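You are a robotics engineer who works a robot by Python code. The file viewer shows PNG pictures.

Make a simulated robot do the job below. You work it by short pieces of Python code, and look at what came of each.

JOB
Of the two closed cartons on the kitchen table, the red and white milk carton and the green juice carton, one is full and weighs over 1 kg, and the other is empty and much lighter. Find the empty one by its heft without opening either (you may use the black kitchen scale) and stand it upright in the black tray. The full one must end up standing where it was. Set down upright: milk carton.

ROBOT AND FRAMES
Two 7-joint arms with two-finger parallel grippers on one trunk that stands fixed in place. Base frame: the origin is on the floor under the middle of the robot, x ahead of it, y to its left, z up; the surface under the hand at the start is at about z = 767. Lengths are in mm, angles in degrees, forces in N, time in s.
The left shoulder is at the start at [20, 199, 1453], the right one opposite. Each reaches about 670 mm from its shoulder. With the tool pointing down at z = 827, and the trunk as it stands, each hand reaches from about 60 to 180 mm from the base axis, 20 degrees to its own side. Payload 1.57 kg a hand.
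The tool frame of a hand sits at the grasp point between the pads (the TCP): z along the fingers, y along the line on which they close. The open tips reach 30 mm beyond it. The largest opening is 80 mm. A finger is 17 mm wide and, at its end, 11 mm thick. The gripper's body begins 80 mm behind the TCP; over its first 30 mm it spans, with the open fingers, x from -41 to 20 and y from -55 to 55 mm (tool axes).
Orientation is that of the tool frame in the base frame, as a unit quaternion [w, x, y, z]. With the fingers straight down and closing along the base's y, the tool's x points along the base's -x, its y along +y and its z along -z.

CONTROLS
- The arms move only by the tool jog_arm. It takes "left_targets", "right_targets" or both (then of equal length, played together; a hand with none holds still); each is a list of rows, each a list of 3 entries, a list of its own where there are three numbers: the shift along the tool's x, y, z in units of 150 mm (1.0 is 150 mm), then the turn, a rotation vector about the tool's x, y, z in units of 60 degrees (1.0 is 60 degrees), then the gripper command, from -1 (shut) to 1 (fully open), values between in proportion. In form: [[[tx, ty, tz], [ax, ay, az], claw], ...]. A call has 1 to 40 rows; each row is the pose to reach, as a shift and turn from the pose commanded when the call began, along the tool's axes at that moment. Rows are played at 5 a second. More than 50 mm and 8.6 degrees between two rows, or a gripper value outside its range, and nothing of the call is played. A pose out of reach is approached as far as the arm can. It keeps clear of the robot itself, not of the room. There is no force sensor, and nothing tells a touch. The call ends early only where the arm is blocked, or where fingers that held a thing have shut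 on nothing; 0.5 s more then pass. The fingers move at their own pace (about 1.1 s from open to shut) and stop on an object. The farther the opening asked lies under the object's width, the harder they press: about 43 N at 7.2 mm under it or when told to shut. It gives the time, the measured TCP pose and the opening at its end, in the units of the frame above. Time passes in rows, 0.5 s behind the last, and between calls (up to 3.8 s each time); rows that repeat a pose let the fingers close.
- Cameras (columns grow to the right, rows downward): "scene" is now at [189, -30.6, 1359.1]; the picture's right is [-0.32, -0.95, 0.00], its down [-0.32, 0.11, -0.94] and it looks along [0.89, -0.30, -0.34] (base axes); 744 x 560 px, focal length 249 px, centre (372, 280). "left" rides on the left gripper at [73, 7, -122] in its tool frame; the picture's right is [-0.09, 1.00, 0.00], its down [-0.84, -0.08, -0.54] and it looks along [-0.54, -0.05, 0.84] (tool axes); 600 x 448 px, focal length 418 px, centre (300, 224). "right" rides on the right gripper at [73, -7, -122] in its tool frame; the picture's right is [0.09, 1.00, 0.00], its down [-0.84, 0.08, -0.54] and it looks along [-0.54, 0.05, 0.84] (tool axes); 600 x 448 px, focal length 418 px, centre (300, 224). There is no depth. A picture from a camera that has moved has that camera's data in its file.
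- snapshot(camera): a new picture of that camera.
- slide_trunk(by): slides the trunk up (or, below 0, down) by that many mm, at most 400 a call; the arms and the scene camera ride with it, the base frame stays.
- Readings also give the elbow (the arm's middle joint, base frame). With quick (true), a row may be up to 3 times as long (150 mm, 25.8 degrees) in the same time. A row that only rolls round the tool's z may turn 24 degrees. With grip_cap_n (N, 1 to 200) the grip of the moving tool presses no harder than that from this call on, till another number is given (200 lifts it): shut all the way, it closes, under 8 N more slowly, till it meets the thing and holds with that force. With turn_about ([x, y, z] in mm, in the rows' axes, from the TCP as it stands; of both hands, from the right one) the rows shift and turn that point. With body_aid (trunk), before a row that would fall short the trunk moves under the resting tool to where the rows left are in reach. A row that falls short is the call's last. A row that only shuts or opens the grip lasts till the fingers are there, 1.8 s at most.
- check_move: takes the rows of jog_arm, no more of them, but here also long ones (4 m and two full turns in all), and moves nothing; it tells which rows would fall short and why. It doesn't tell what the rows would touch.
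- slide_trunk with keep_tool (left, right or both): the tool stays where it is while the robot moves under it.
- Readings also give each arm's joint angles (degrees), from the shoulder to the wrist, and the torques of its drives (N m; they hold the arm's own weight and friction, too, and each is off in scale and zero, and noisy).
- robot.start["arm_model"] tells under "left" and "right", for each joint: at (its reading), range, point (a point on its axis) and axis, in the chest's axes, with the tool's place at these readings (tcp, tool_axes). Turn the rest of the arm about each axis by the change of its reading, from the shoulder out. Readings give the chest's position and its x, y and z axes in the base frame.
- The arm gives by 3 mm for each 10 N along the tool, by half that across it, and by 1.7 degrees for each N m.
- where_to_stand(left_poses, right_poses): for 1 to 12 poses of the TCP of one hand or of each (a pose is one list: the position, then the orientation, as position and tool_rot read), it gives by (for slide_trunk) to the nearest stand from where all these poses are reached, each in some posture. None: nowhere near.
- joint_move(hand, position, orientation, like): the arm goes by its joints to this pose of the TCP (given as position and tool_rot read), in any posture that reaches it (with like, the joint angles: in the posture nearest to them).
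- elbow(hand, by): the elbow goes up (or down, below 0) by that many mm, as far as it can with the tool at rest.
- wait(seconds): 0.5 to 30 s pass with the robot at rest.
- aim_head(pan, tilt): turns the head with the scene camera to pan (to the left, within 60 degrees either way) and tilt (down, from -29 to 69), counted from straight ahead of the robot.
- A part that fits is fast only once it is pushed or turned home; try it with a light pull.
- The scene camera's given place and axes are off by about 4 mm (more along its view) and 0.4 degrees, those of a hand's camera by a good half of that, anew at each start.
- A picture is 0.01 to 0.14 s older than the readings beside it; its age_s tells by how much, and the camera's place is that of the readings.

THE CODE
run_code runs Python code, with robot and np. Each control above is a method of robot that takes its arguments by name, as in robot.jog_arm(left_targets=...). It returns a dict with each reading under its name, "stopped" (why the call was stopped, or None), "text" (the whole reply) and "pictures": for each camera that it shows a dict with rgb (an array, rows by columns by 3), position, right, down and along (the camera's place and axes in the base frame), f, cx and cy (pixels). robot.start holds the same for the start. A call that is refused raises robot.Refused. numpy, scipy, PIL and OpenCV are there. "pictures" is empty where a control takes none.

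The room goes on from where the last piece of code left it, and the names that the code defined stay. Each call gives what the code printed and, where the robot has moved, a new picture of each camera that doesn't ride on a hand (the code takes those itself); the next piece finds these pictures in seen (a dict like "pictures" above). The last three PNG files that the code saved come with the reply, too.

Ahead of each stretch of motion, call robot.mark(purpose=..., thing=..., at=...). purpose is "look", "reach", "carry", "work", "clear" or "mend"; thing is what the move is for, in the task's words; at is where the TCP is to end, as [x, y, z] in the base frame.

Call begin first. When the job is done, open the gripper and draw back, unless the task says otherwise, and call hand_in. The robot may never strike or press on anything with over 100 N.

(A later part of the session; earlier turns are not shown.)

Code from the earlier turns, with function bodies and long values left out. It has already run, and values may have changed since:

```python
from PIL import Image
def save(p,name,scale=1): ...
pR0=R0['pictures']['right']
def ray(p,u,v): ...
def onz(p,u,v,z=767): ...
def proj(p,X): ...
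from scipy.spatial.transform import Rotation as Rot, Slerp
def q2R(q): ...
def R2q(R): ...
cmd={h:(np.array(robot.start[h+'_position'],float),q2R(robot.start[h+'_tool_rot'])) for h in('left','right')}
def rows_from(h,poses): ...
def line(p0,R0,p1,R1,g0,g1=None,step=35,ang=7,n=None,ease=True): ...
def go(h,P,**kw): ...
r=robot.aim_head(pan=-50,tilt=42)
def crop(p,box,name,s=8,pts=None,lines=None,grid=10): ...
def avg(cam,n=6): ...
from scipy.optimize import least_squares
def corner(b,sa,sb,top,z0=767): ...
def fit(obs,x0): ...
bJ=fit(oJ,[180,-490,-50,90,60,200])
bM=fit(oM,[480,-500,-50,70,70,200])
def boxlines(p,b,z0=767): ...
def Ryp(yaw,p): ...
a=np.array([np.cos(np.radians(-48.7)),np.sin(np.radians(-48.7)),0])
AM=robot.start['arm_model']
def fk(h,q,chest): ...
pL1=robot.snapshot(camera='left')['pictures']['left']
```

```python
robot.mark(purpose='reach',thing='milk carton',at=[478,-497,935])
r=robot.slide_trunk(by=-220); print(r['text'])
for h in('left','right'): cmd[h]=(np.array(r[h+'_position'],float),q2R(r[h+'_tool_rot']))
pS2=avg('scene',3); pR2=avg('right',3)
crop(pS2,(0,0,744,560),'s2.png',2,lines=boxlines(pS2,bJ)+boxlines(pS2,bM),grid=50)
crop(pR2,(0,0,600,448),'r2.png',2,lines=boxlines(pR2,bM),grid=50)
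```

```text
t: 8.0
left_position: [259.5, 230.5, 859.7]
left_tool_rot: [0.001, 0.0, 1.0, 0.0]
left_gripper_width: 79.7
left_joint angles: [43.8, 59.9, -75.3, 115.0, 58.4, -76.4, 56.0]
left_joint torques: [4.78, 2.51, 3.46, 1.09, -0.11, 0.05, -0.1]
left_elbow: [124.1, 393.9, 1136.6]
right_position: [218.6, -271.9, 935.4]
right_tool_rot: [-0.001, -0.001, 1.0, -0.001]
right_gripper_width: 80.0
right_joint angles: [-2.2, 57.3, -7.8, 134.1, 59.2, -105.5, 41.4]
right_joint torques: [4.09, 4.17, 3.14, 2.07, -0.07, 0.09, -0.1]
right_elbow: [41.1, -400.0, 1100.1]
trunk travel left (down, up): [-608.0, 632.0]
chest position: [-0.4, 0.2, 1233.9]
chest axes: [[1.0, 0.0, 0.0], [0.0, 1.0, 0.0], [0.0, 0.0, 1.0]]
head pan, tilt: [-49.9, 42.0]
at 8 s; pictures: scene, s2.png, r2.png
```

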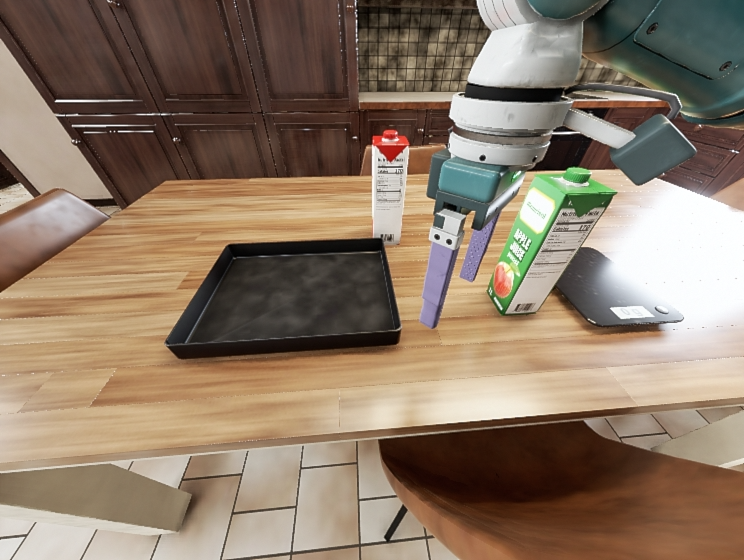

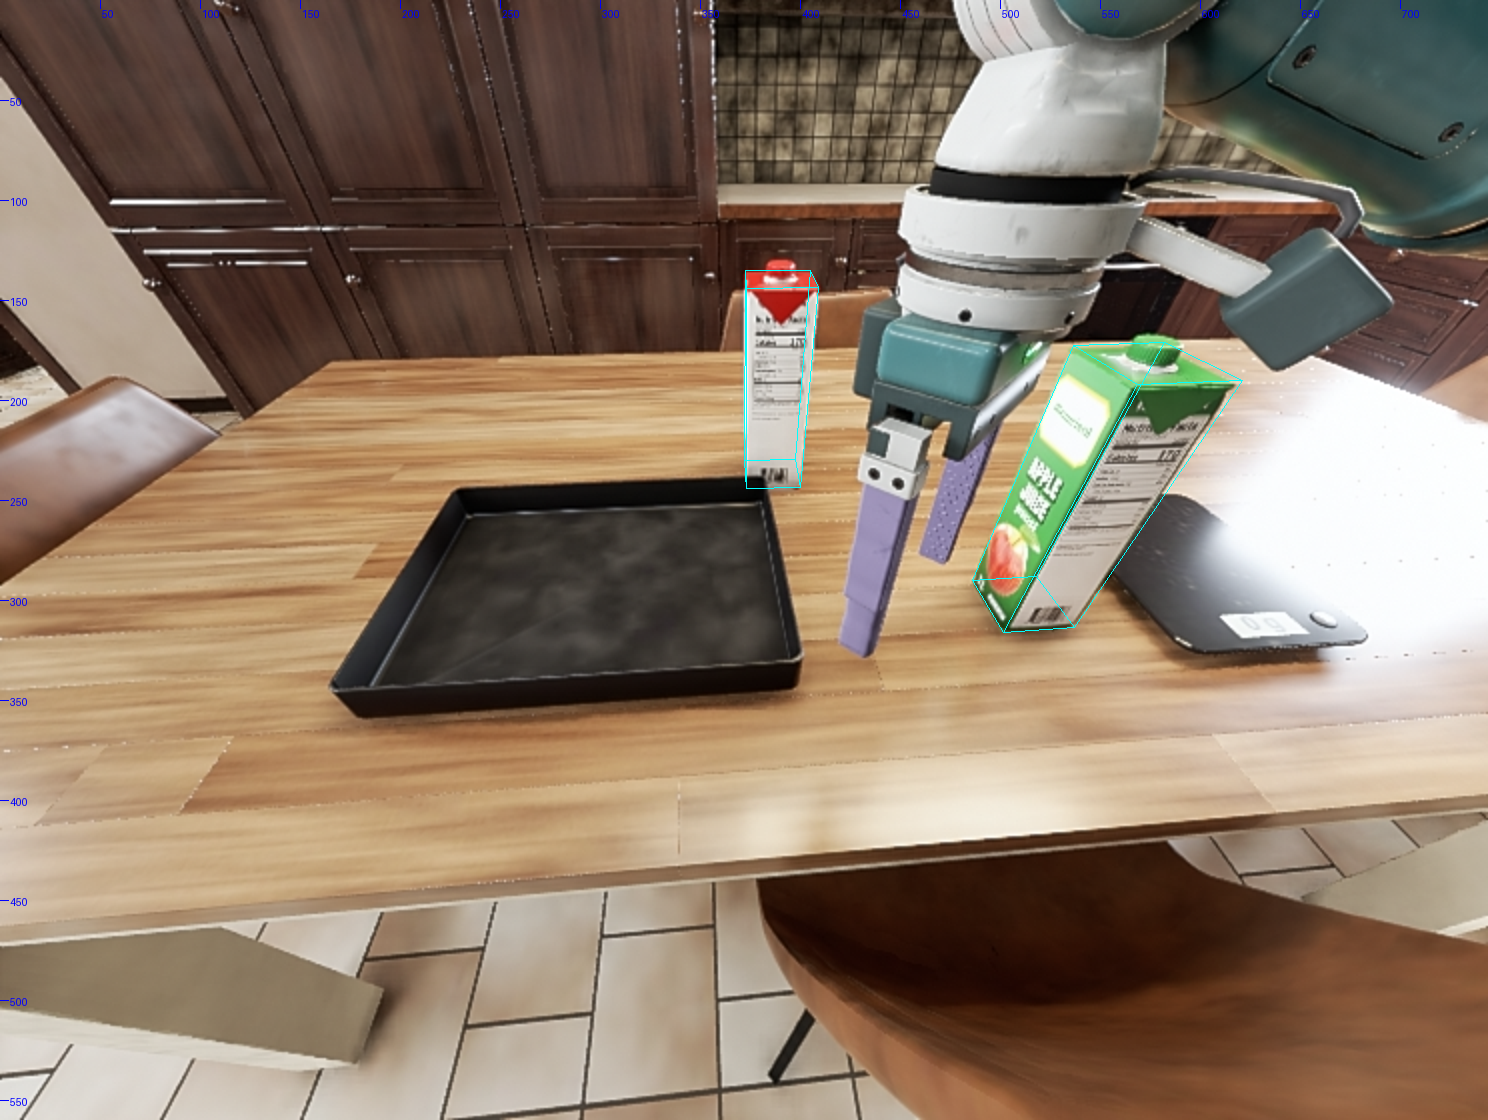

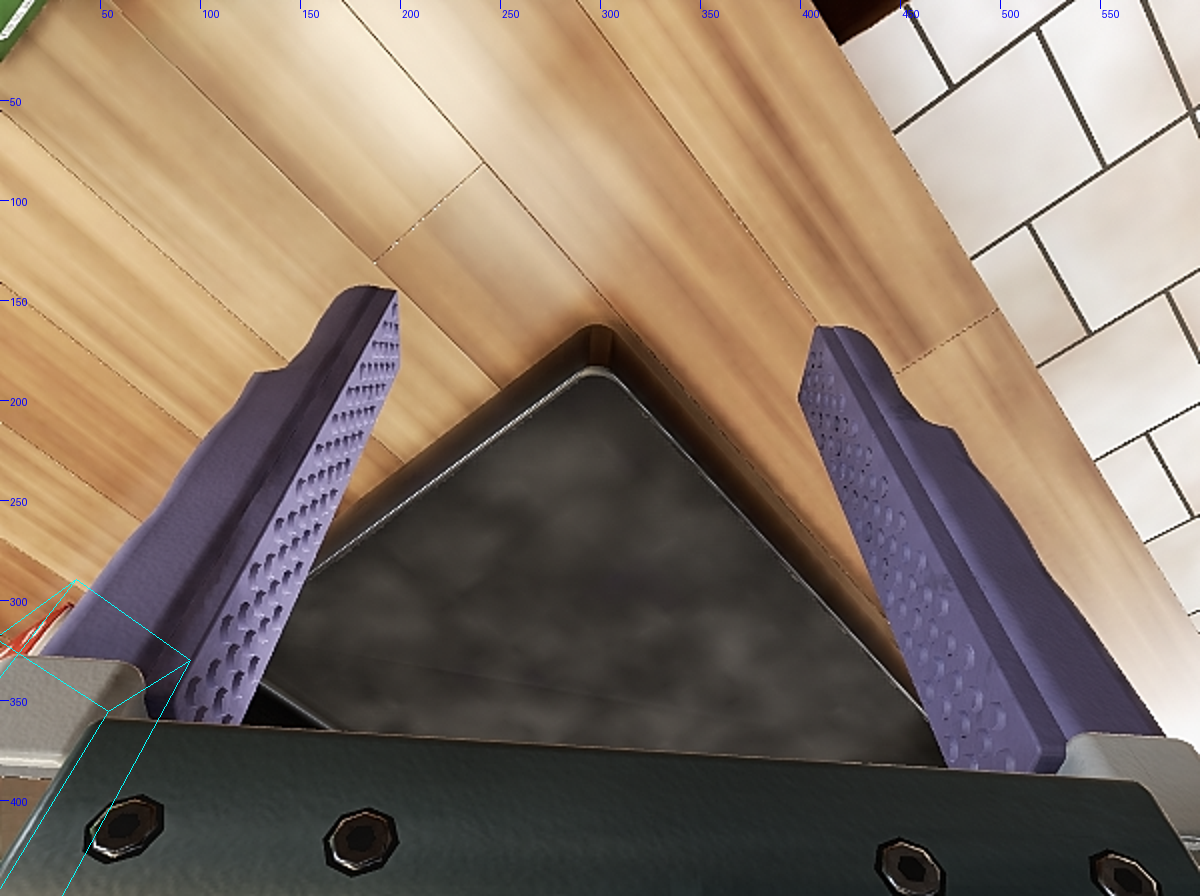

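```python
pitch=35; G=np.array([480,-495,935.]); Rg=Ryp(-48.7,pitch)
pre=G-125*Rg.apply([0,0,1])
P=line(*cmd['right'],pre,Rg,1,step=42,ang=8)
c=robot.check_move(right_targets=rows_from('right',P)); print(len(P),c['text'])
if 'every row' in c['text']:
    r=go('right',P); print(r['text'])
    pS3=avg('scene',3); pR3=avg('right',3)
    crop(pR3,(0,0,600,448),'r3.png',2,lines=boxlines(pR3,bM),grid=50)
    crop(pR3,(200,60,400,240),'r3z.png',6,grid=10)
```

```text
14 every row is in reach
t: 11.2
left_position: [259.5, 230.5, 859.2]
left_tool_rot: [0.001, 0.0, 1.0, 0.0]
left_gripper_width: 79.7
left_joint angles: [43.8, 59.9, -75.3, 114.9, 58.3, -76.3, 55.9]
left_joint torques: [5.23, 3.16, 3.71, 1.24, 0.01, -0.01, -0.1]
left_elbow: [124.1, 393.9, 1136.6]
right_position: [412.0, -418.4, 1008.6]
right_tool_rot: [0.42, 0.367, 0.808, -0.188]
right_gripper_width: 80.0
right_joint angles: [18.7, 48.4, -19.1, 108.8, 0.9, -88.2, 69.6]
right_joint torques: [5.94, 5.18, 4.24, 3.03, -0.53, 0.33, -0.03]
right_elbow: [95.3, -372.5, 1081.5]
right joints allow a turn about the tool's z of: [170.0, -280.0]
trunk travel left (down, up): [-608.0, 632.0]
chest position: [-0.4, 0.2, 1233.9]
chest axes: [[1.0, 0.0, 0.0], [0.0, 1.0, 0.0], [0.0, 0.0, 1.0]]
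head pan, tilt: [-49.9, 42.0]
at 11 s; pictures: scene, r3.png, r3z.png
```

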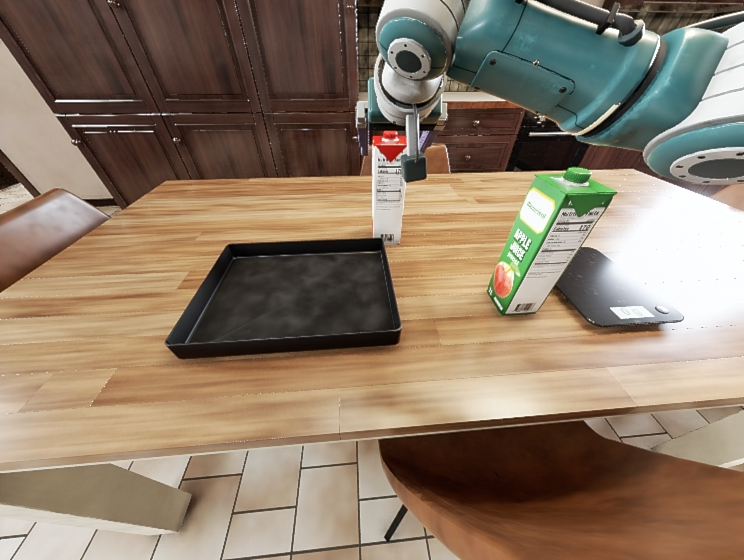

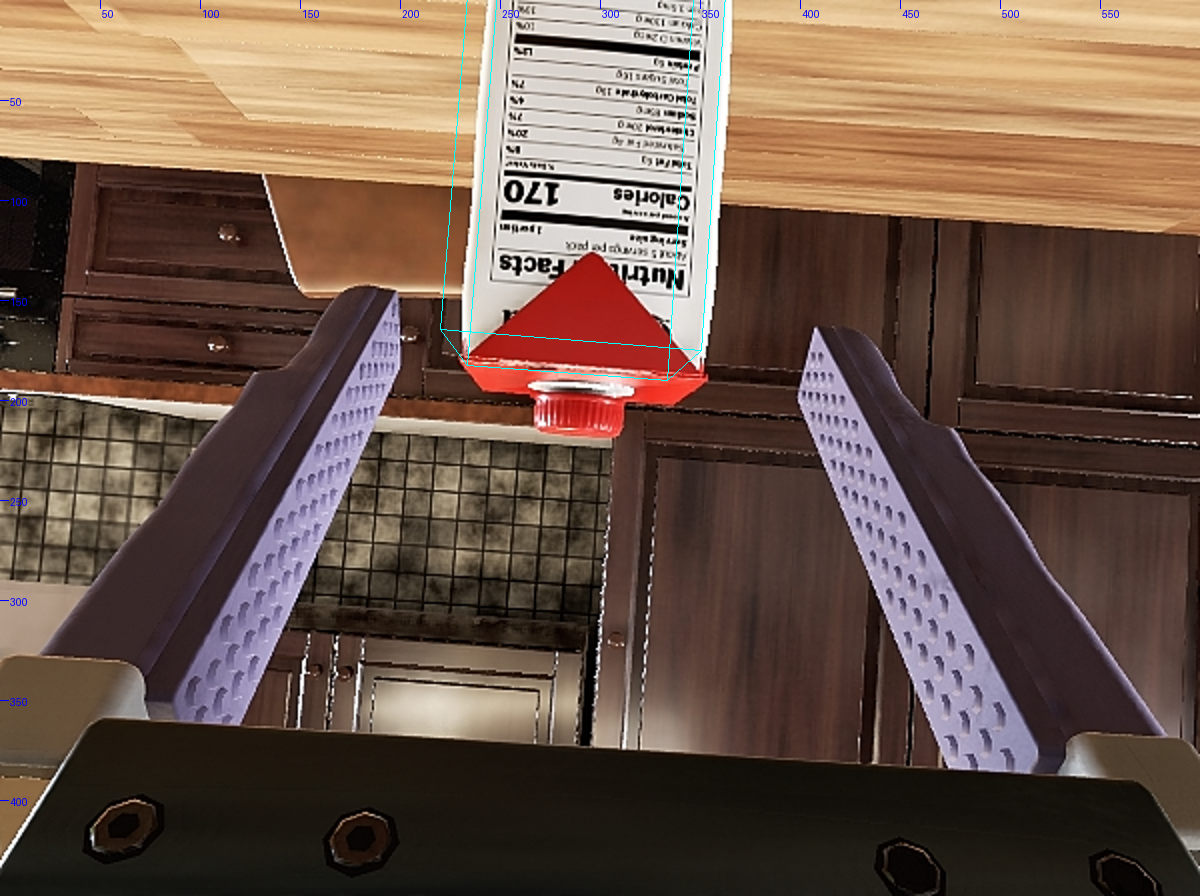

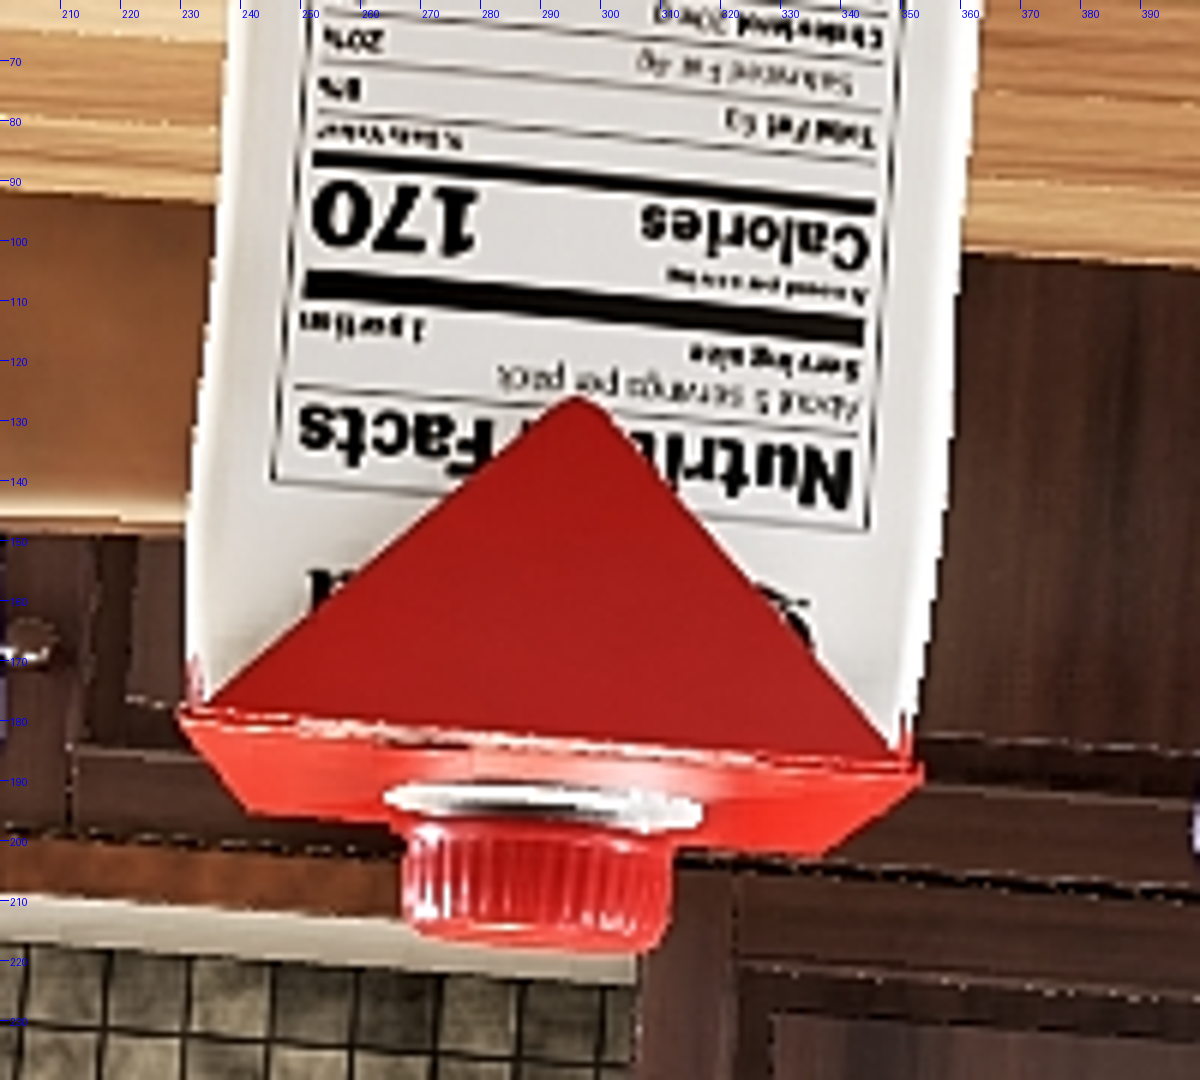

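```python
pt=np.array(r['right_position']); Rt=q2R(r['right_tool_rot'])
for s in(-1,1):
    for x in(8,-8): print(s,x,proj(pR3,pt+Rt.apply([x,40*s,30])))
oH=[(pR3,(-1,-1,1),(229.5,179)),(pR3,(-1,1,1),(353.7,188.3)),(pR3,(1,-1,1),(241.7,195)),(pR3,(1,1,1),(337.3,202.5))]
l=np.array([-a[1],a[0],0])
for W in (62,63.5,65,66.5):
    f=lambda b:np.concatenate([proj(p,corner([b[0],b[1],b[2],W,W,b[3]],*k))-np.array(uv) for p,k,uv in oH])
    s=least_squares(f,[480,-495,-48,220]); d=np.array([s.x[0],s.x[1],935])-G
    print(W,s.x,np.abs(s.fun).max(),'along',d@a,'lat',d@l)
    if W==65: bH=[s.x[0],s.x[1],s.x[2],W,W,s.x[3]]
print('tcp err',pt-pre)
crop(pR0,(0,160,170,340),'a.png',5,lines=boxlines(pR0,bH))
crop(pR2,(0,270,100,360),'b.png',8,lines=boxlines(pR2,bH))
crop(pS2,(350,120,430,255),'c.png',7,lines=boxlines(pS2,bH))
```

```text
-1 8 [200.59 142.21]
-1 -8 [202.   179.46]
1 8 [405.37 160.11]
1 -8 [396.54 195.63]
62 [ 474.   -492.54  -48.06  224.91] 1.3211812380916967 along -5.810283277442523 lat -2.8818491176342884
63.5 [ 477.89 -496.77  -48.06  224.22] 1.321181153484332 along -0.06261012694439314 lat -2.7593702732257923
65 [ 481.77 -501.01  -48.06  223.54] 1.3211812397994436 along 5.685063718845305 lat -2.636891410403136
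66.5 [ 485.66 -505.25  -48.06  222.86] 1.3211812427919085 along 11.432737248671636 lat -2.514412558804564
tcp err [-0.42 -0.32  1.9 ]
at 11 s; pictures: a.png, b.png, c.png
```

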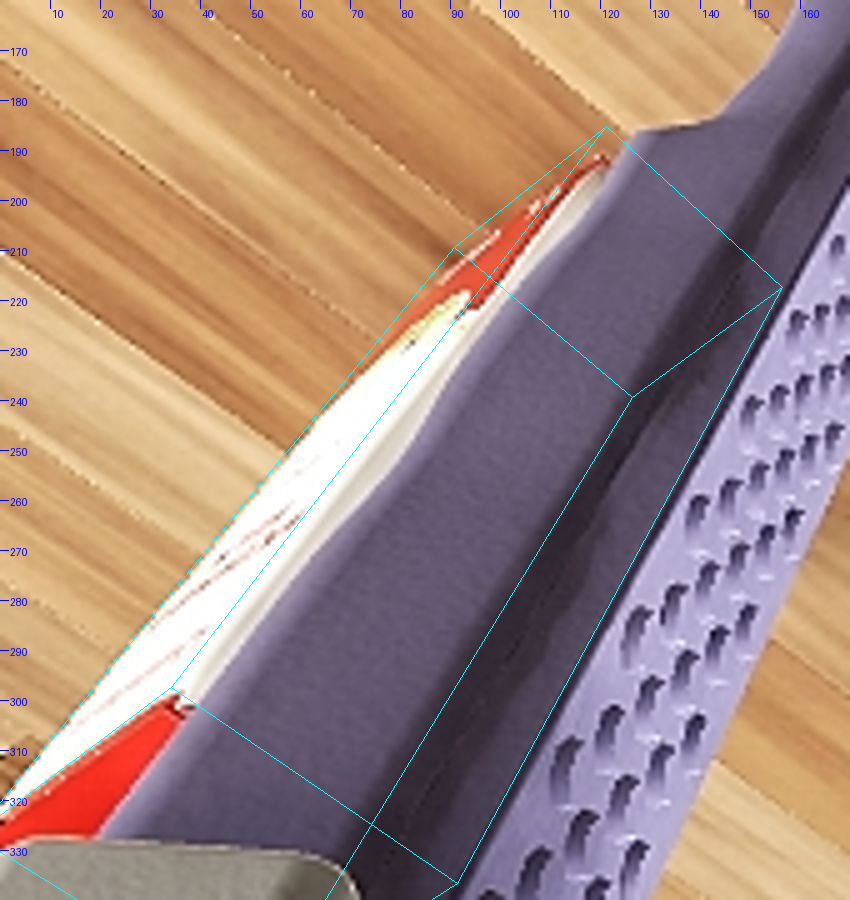

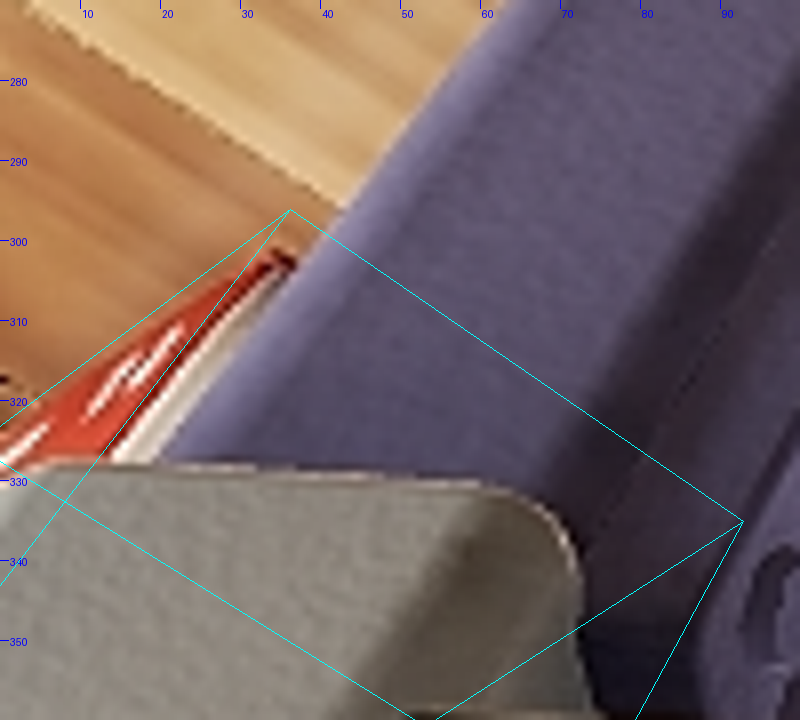

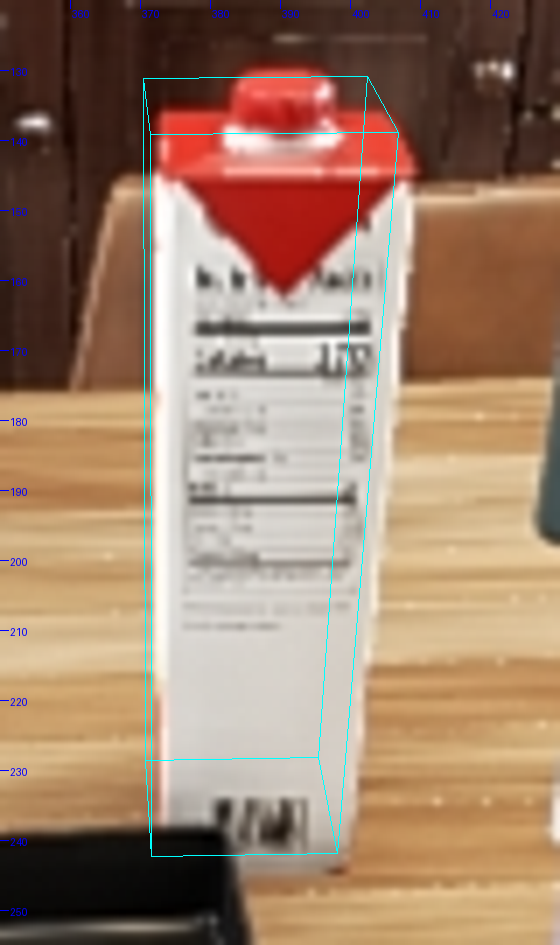

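```python
G=np.array([482.5,-502,930.]); Rg=Ryp(-48.4,pitch)
robot.mark(purpose='reach',thing='milk carton',at=G.tolist())
P=line(*cmd['right'],G,Rg,1,step=28)
c=robot.check_move(right_targets=rows_from('right',P)); print(len(P),c['text'])
if 'every row' in c['text']:
    r=go('right',P); print(r['text']); r_open=r
    pR4=avg('right',2)
    crop(pR4,(0,0,600,448),'r4.png',2,lines=boxlines(pR4,bH),grid=50)
```

```text
8 every row is in reach
t: 13.2
left_position: [259.4, 230.6, 859.2]
left_tool_rot: [0.001, 0.0, 1.0, 0.0]
left_gripper_width: 79.7
left_joint angles: [43.8, 59.9, -75.4, 114.9, 58.3, -76.3, 55.9]
left_joint torques: [5.39, 2.68, 3.66, 1.26, 0.01, -0.02, -0.09]
left_elbow: [124.1, 393.9, 1136.6]
right_position: [482.8, -501.6, 931.5]
right_tool_rot: [0.421, 0.365, 0.809, -0.188]
right_gripper_width: 80.0
right_joint angles: [35.1, 38.5, -23.9, 57.2, -2.7, -51.0, 63.7]
right_joint torques: [8.02, 5.23, 2.95, 3.42, -0.45, 0.23, -0.04]
right_elbow: [151.5, -340.2, 1085.1]
right joints allow a turn about the tool's z of: [340.0, -290.0]
trunk travel left (down, up): [-608.0, 632.0]
chest position: [-0.4, 0.2, 1233.9]
chest axes: [[1.0, 0.0, 0.0], [0.0, 1.0, 0.0], [0.0, 0.0, 1.0]]
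head pan, tilt: [-49.9, 42.0]
at 13 s; pictures: scene, r4.png
```

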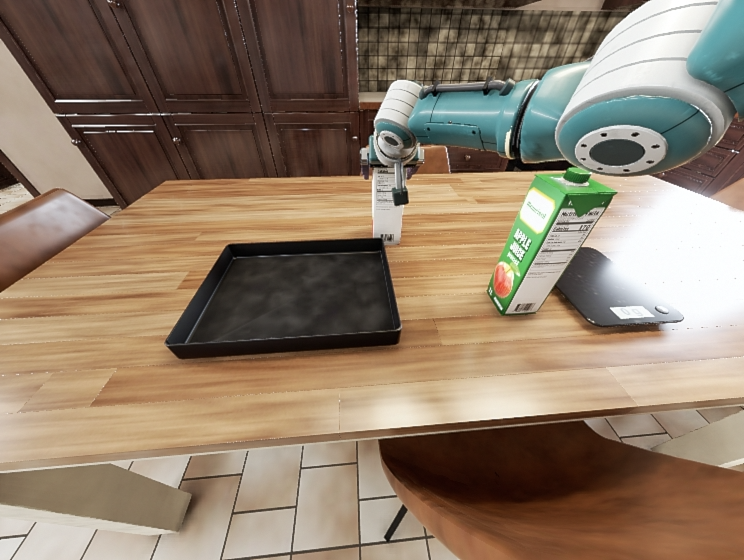

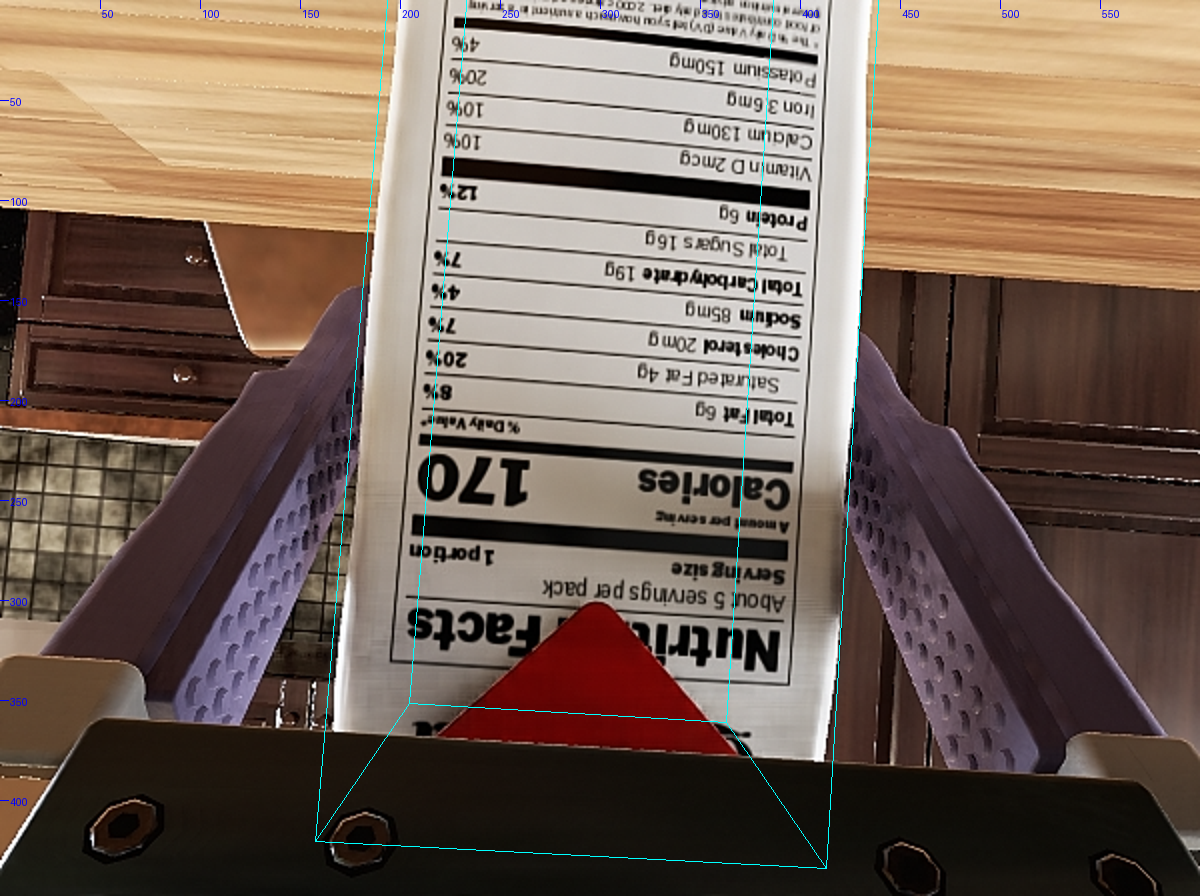

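```python
robot.mark(purpose='work',thing='milk carton (grip and heft)',at=(G+[0,0,50]).tolist())
r=go('right',[(G,Rg,-1)],grip_cap_n=22); r_closed=r
print(r['right_gripper_width'],r['right_position'],r['right_joint torques'])
if 55<r['right_gripper_width']<72:
    r=go('right',line(G,Rg,G+[0,0,50],Rg,-1,n=5)); r_lift=r; print(r['text'])
    tcp,pts,axs=fk('right',r['right_joint angles'],np.array(r['chest position']))
    J=np.array([np.cross(axs[i],tcp-pts[i])[2]/1000*9.81 for i in range(7)])
    dt=np.array(r['right_joint torques'])-np.array(r_open['right_joint torques'])
    print('per kg',J,'measured',dt,'mass',J@dt/(J@J))
    pR5=avg('right',2); pS5=avg('scene',3)
    crop(pR5,(0,0,600,448),'r5.png',2,grid=50); crop(pS5,(330,70,470,270),'s5.png',5)
```

```text
67.7 [482.5, -502.0, 931.6] [8.19, 5.0, 2.79, 3.34, -0.39, 0.39, -0.08]
t: 16.3
left_position: [259.3, 230.5, 859.5]
left_tool_rot: [0.001, 0.0, 1.0, 0.0]
left_gripper_width: 79.7
left_joint angles: [43.8, 59.9, -75.3, 114.9, 58.3, -76.3, 55.9]
left_joint torques: [5.24, 2.9, 3.66, 1.34, -0.03, -0.04, -0.07]
left_elbow: [124.1, 393.9, 1136.6]
right_position: [480.7, -501.8, 979.3]
right_tool_rot: [0.421, 0.364, 0.81, -0.187]
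right_gripper_width: 67.7
right_joint angles: [35.5, 42.7, -21.6, 68.0, 2.6, -60.4, 58.6]
right_joint torques: [8.3, 5.17, 3.33, 3.27, -0.47, 0.44, -0.08]
right_elbow: [143.8, -353.8, 1098.7]
right joints allow a turn about the tool's z of: [330.0, -270.0]
trunk travel left (down, up): [-608.0, 632.0]
chest position: [-0.4, 0.2, 1233.9]
chest axes: [[1.0, 0.0, -0.0001], [0.0, 1.0, 0.0], [0.0001, 0.0, 1.0]]
head pan, tilt: [-49.9, 42.0]
per kg [ 4.53  2.42  1.8   2.35 -1.25  0.88  0.  ] measured [ 0.28 -0.06  0.38 -0.15 -0.02  0.21 -0.04] mass 0.04449343542715115
at 16 s; pictures: scene, r5.png, s5.png
```

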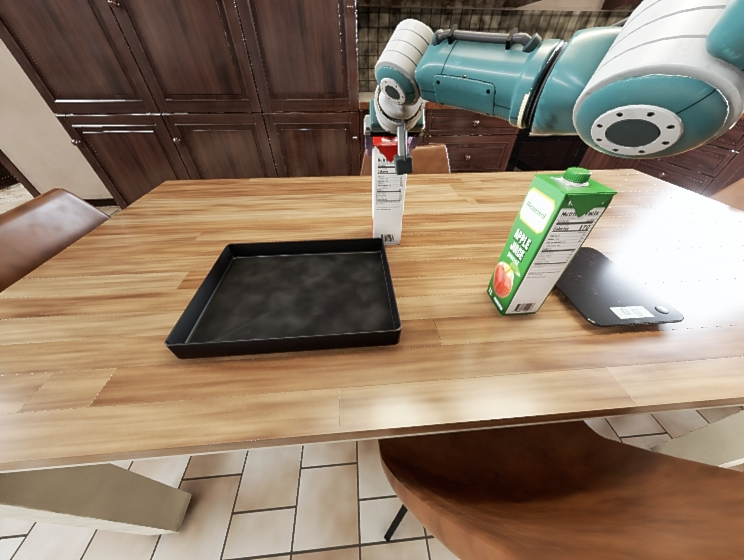

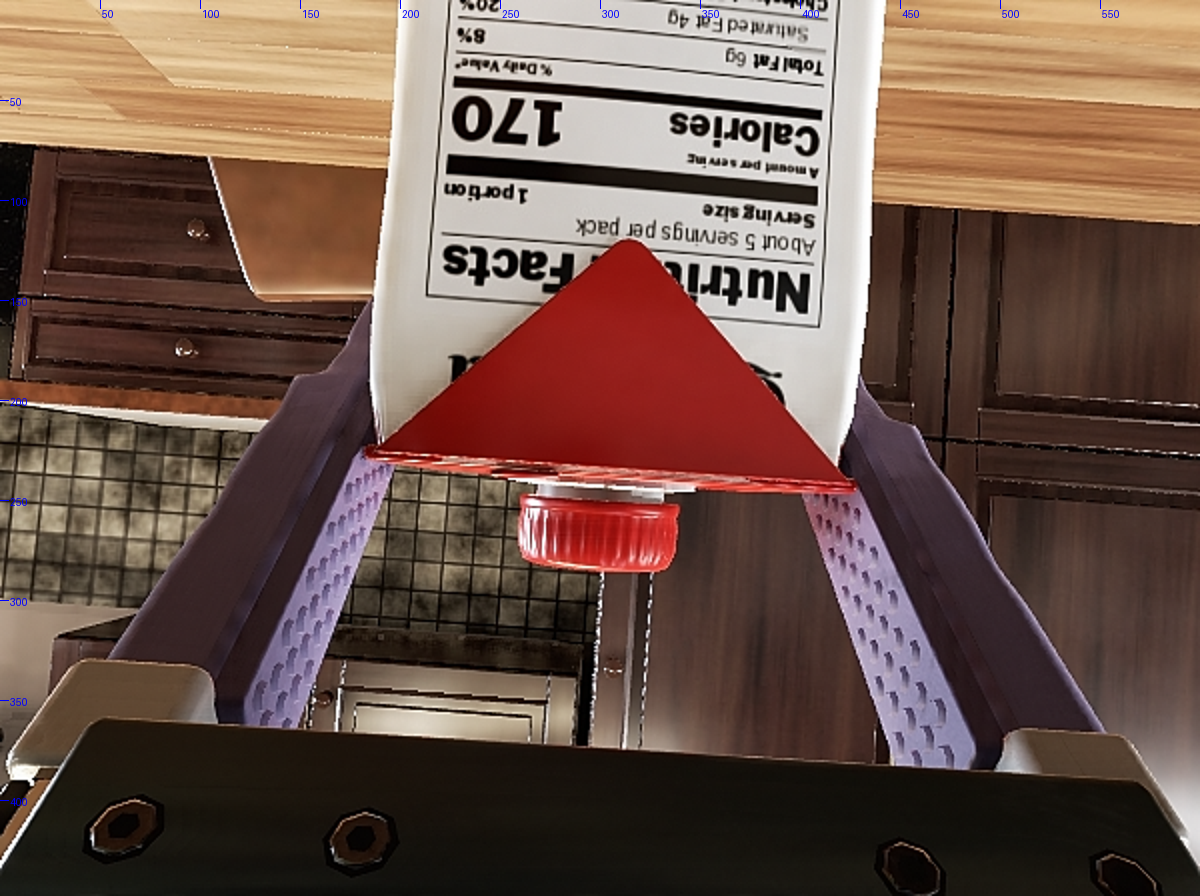

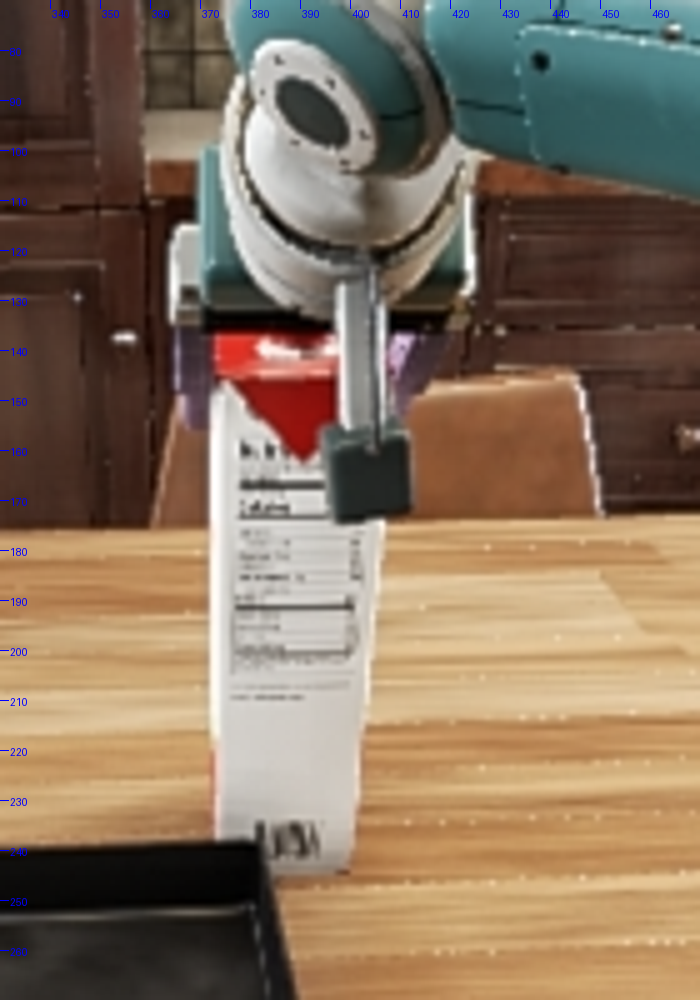

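```python
import cv2
print(r_closed['text'])
def tri(obs):
    A=np.zeros((3,3));b=np.zeros(3)
    for p,uv in obs:
        o,d=ray(p,*uv); M=np.eye(3)-np.outer(d,d); A+=M;b+=M@o
    X=np.linalg.solve(A,b); return X,[proj(p,X)-uv for p,uv in obs]
a=Rg.apply([0,0,1])*[1,1,0]; a/=np.linalg.norm(a); l=np.array([-a[1],a[0],0])
for n,u3,u4,u5 in [('lab R',(245.3,140),(195.5,330),(213.5,147.5)),('lab L',(344.5,148),(394.5,342.5),(409,163.5)),('tip',(296,125.7),(298.5,301),(314.5,119.5))]:
    X,e=tri([(pR3,u3),(pR4,u4)]); print(n,X,'al/lat',(X-G)@a,(X-G)@l,e,'pred5',proj(pR5,X),'seen',u5)
    X,e=tri([(pR3,u3),(pR5,u5)]); print('   3-5',X,(X-G)@a,(X-G)@l,e)
for p,rr,es in((pR4,r_open,(187.5,432.5)),(pR5,r_lift,(193,436))):
    pt=np.array(rr['right_position']); Rt=q2R(rr['right_tool_rot'])
    for u in es:
        o,d=ray(p,u,100); X=o+d*((G-30*a-o)@a)/(d@a); print('edge in tool',Rt.inv().apply(X-pt))
g=lambda p:cv2.cvtColor(np.asarray(p['rgb']).astype(np.float32),cv2.COLOR_RGB2GRAY)
print(cv2.phaseCorrelate(g(pS2)[178:236,370:408].copy(),g(pS5)[178:236,370:408].copy()),cv2.phaseCorrelate(g(pS2)[236:300,340:400].copy(),g(pS5)[236:300,340:400].copy()))
im=np.hstack([np.asarray(p['rgb'])[125:255,355:425] for p in(pS2,pS5)]).astype(np.uint8)
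Image.fromarray(im).resize((im.shape[1]*8,im.shape[0]*8),Image.BICUBIC).save('cmp.png')
crop(pR5,(150,130,470,300),'r5z.png',4)
```

```text
t: 14.4
left_position: [259.3, 230.5, 859.5]
left_tool_rot: [0.001, 0.0, 1.0, 0.0]
left_gripper_width: 79.7
left_joint angles: [43.8, 59.9, -75.4, 114.9, 58.3, -76.3, 55.9]
left_joint torques: [5.26, 2.95, 3.66, 1.38, -0.04, -0.03, -0.07]
left_elbow: [124.1, 393.9, 1136.6]
right_position: [482.5, -502.0, 931.6]
right_tool_rot: [0.421, 0.365, 0.809, -0.188]
right_gripper_width: 67.7
right_joint angles: [35.0, 38.5, -23.9, 57.3, -2.7, -51.0, 63.7]
right_joint torques: [8.19, 5.0, 2.79, 3.34, -0.39, 0.39, -0.08]
right_elbow: [151.5, -340.2, 1085.1]
right joints allow a turn about the tool's z of: [340.0, -290.0]
trunk travel left (down, up): [-608.0, 632.0]
chest position: [-0.4, 0.2, 1233.9]
chest axes: [[1.0, 0.0, 0.0], [0.0, 1.0, -0.0001], [0.0, 0.0001, 1.0]]
head pan, tilt: [-49.9, 42.0]
lab R [ 443.23 -496.99  968.33] al/lat -29.816458533857205 -26.036024113702652 [array([0.58, 0.18]), array([-1.22, -0.22])] pred5 [210.19 153.91] seen (213.5, 147.5)
   3-5 [ 456.31 -516.05  962.28] -6.879930857805237 -28.918043690597326 [array([-0.32, -1.02]), array([0.61, 1.86])]
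lab L [ 482.11 -461.26  968.29] al/lat -30.72233150102773 26.75912324174476 [array([ 0.44, -0.12]), array([-0.9 ,  0.22])] pred5 [404.88 169.07] seen (409, 163.5)
   3-5 [ 477.74 -457.64  968.78] -36.3393866588641 25.89211548213906 [array([ 0.39, -1.72]), array([-0.92,  3.46])]
tip [ 461.61 -478.13  958.83] al/lat -31.719655884648102 0.22163201723965625 [array([ 0.7, -0. ]), array([-1.42,  0.05])] pred5 [310.7  125.45] seen (314.5, 119.5)
   3-5 [ 438.98 -454.36  967.52] -64.52026076972626 -0.9129749630737746 [array([-0.37, -1.22]), array([0.82, 2.97])]
edge in tool [ 36.48 -33.4  -10.86]
edge in tool [41.66 32.95 -7.32]
edge in tool [ 36.96 -30.53  -9.09]
edge in tool [41.98 35.68 -5.4 ]
((0.13977029833581156, 0.10405127853231377), 0.9717782998085022) ((0.5661282520965649, -0.12313299955798129), 0.8819110890229543)
at 16 s; pictures: cmp.png, r5z.png
```

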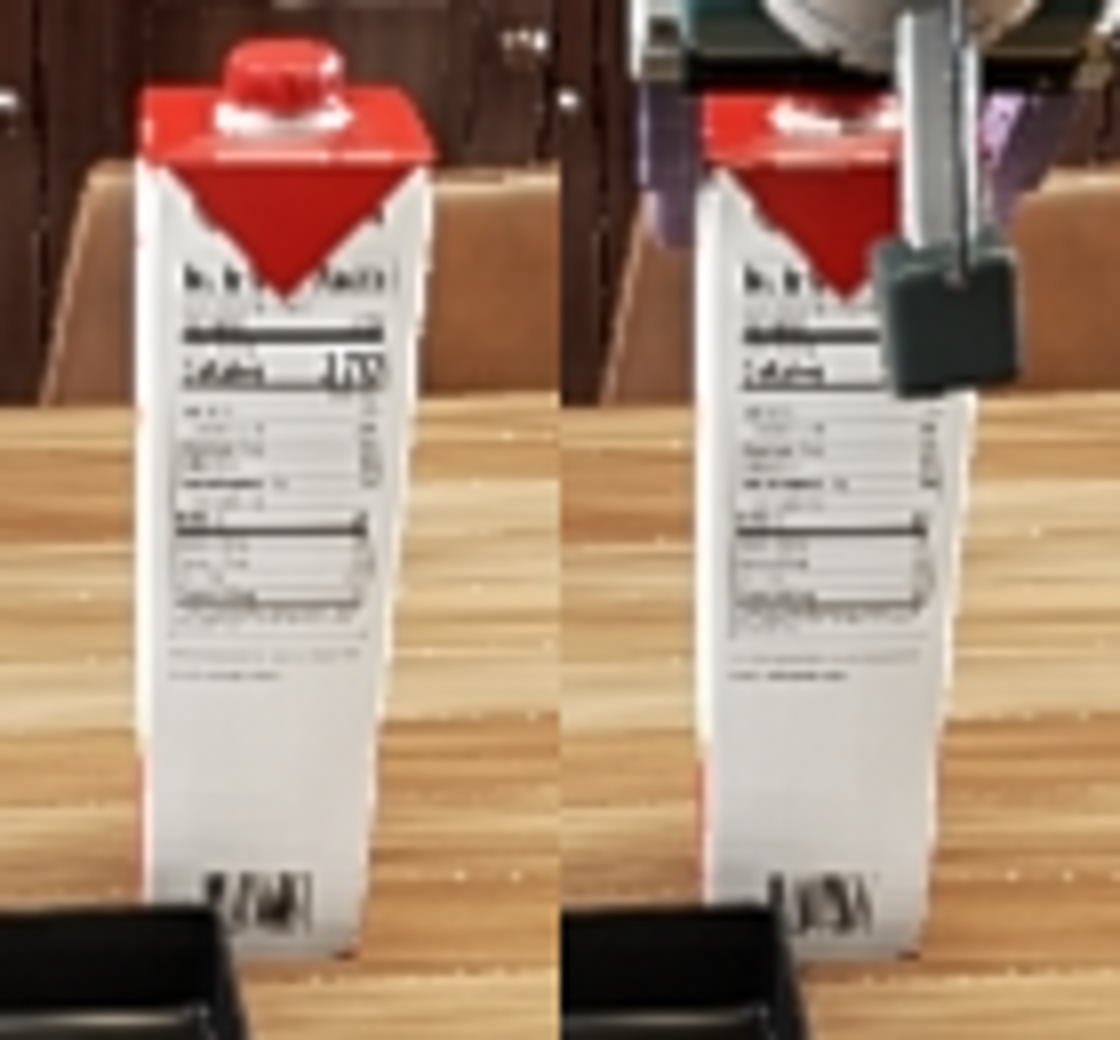

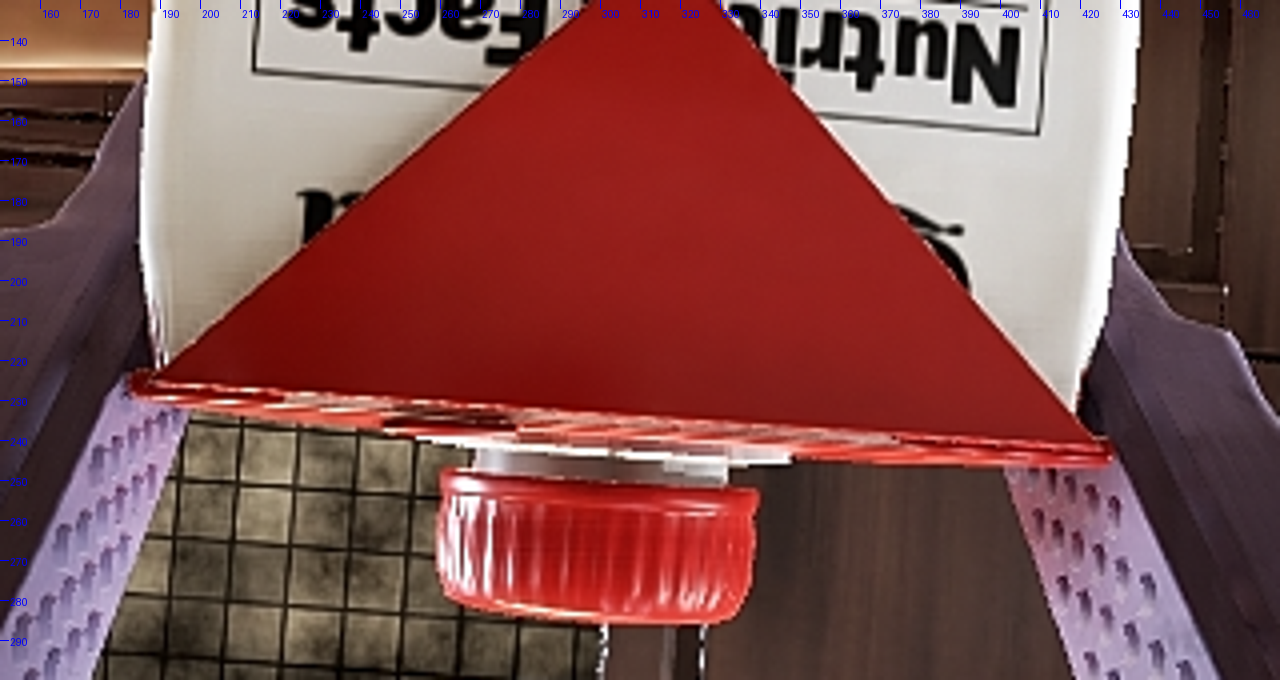

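```python
G2=G+2.5*a+[0,0,-3]
robot.mark(purpose='mend',thing='milk carton (grip anew after the fingers slid)',at=G2.tolist())
p0=cmd['right'][0]
r=go('right',[(p0,Rg,1)]+line(p0,Rg,G2,Rg,1,n=4)); r_open2=r
print(r['t'],r['right_gripper_width'],r['right_position'],r['right_joint torques'])
pR6=avg('right',1)
r=go('right',[(G2,Rg,-1)],grip_cap_n=200); r_closed2=r
print(r['t'],r['right_gripper_width'],r['right_position'],r['right_joint torques'])
pR7=avg('right',1)
Image.fromarray(np.hstack([pR6['rgb'],pR7['rgb']]).astype(np.uint8)).save('r67.png')
```

```text
18.1 79.9 [481.7, -506.6, 926.5] [8.56, 4.71, 2.75, 3.49, -0.34, 0.31, -0.1]
19.2 67.9 [482.1, -506.2, 926.7] [8.69, 4.56, 2.7, 3.08, -0.45, 0.27, -0.06]
at 19 s; pictures: scene, r67.png
```

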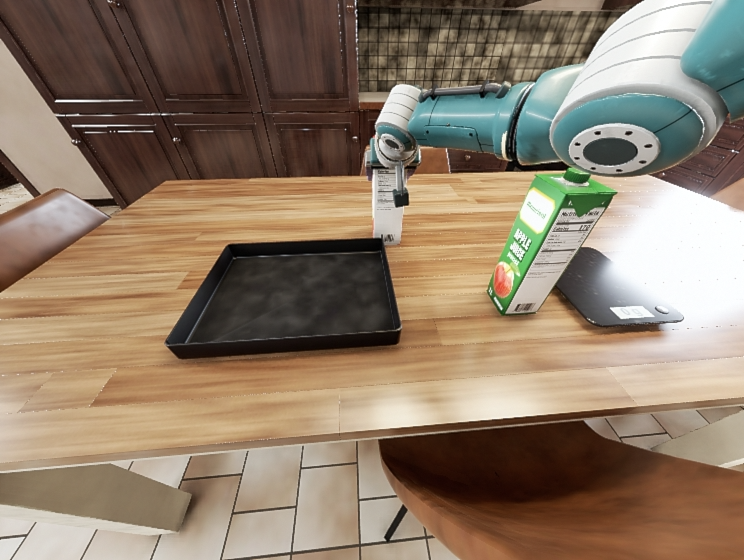

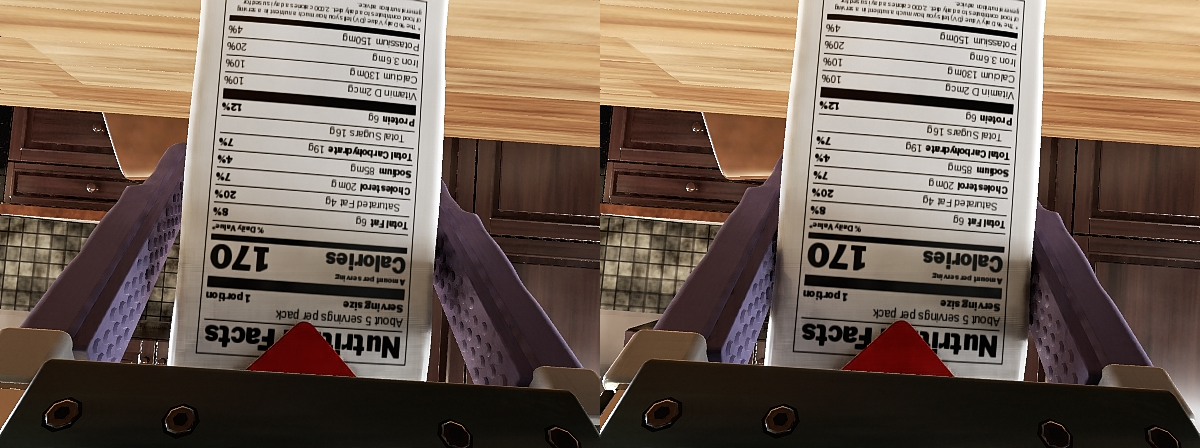

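```python
def heft(r,r0):
    tcp,pts,axs=fk('right',r['right_joint angles'],np.array(r['chest position']))
    J=np.array([np.cross(axs[i],tcp-pts[i])[2]/1000*9.81 for i in range(7)])
    dt=np.array(r['right_joint torques'])-np.array(r0['right_joint torques'])
    print('per kg',J,'measured',dt,'mass',J@dt/(J@J)); return J@dt/(J@J)
robot.mark(purpose='work',thing='milk carton (heft)',at=(G2+[0,0,20]).tolist())
r=go('right',line(G2,Rg,G2+[0,0,20],Rg,-1,n=4)); r_lift2=r; print(r['text'])
heft(r,r_open2)
pR8=avg('right',1); pS8=avg('scene',2)
Image.fromarray(np.hstack([pR7['rgb'],pR8['rgb']]).astype(np.uint8)).save('r78.png')
im=np.hstack([np.asarray(p['rgb'])[125:255,355:425] for p in(pS2,pS8)]).astype(np.uint8)
Image.fromarray(im).resize((im.shape[1]*8,im.shape[0]*8),Image.BICUBIC).save('cmp.png')
```

```text
t: 20.3
left_position: [259.1, 230.9, 859.6]
left_tool_rot: [0.001, 0.0, 1.0, 0.0]
left_gripper_width: 79.7
left_joint angles: [43.8, 59.9, -75.3, 114.9, 58.3, -76.3, 55.9]
left_joint torques: [5.2, 2.84, 3.63, 1.34, -0.03, -0.04, -0.06]
left_elbow: [124.1, 393.9, 1136.6]
right_position: [483.6, -504.6, 948.2]
right_tool_rot: [0.42, 0.364, 0.81, -0.187]
right_gripper_width: 67.9
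right_joint angles: [35.4, 39.4, -22.0, 59.9, -1.1, -53.4, 60.6]
right_joint torques: [10.43, 5.63, 3.43, 3.83, -0.88, 0.57, -0.03]
right_elbow: [147.7, -346.8, 1093.6]
right joints allow a turn about the tool's z of: [330.0, -290.0]
trunk travel left (down, up): [-608.0, 632.0]
chest position: [-0.6, 0.4, 1233.9]
chest axes: [[1.0, 0.0, -0.0002], [0.0, 1.0, 0.0003], [0.0002, -0.0003, 1.0]]
head pan, tilt: [-49.9, 42.0]
per kg [ 4.55  2.44  1.55  2.4  -1.18  0.83  0.  ] measured [ 1.87  0.92  0.68  0.34 -0.54  0.26  0.07] mass 0.365397995287269
at 20 s; pictures: scene, r78.png, cmp.png
```

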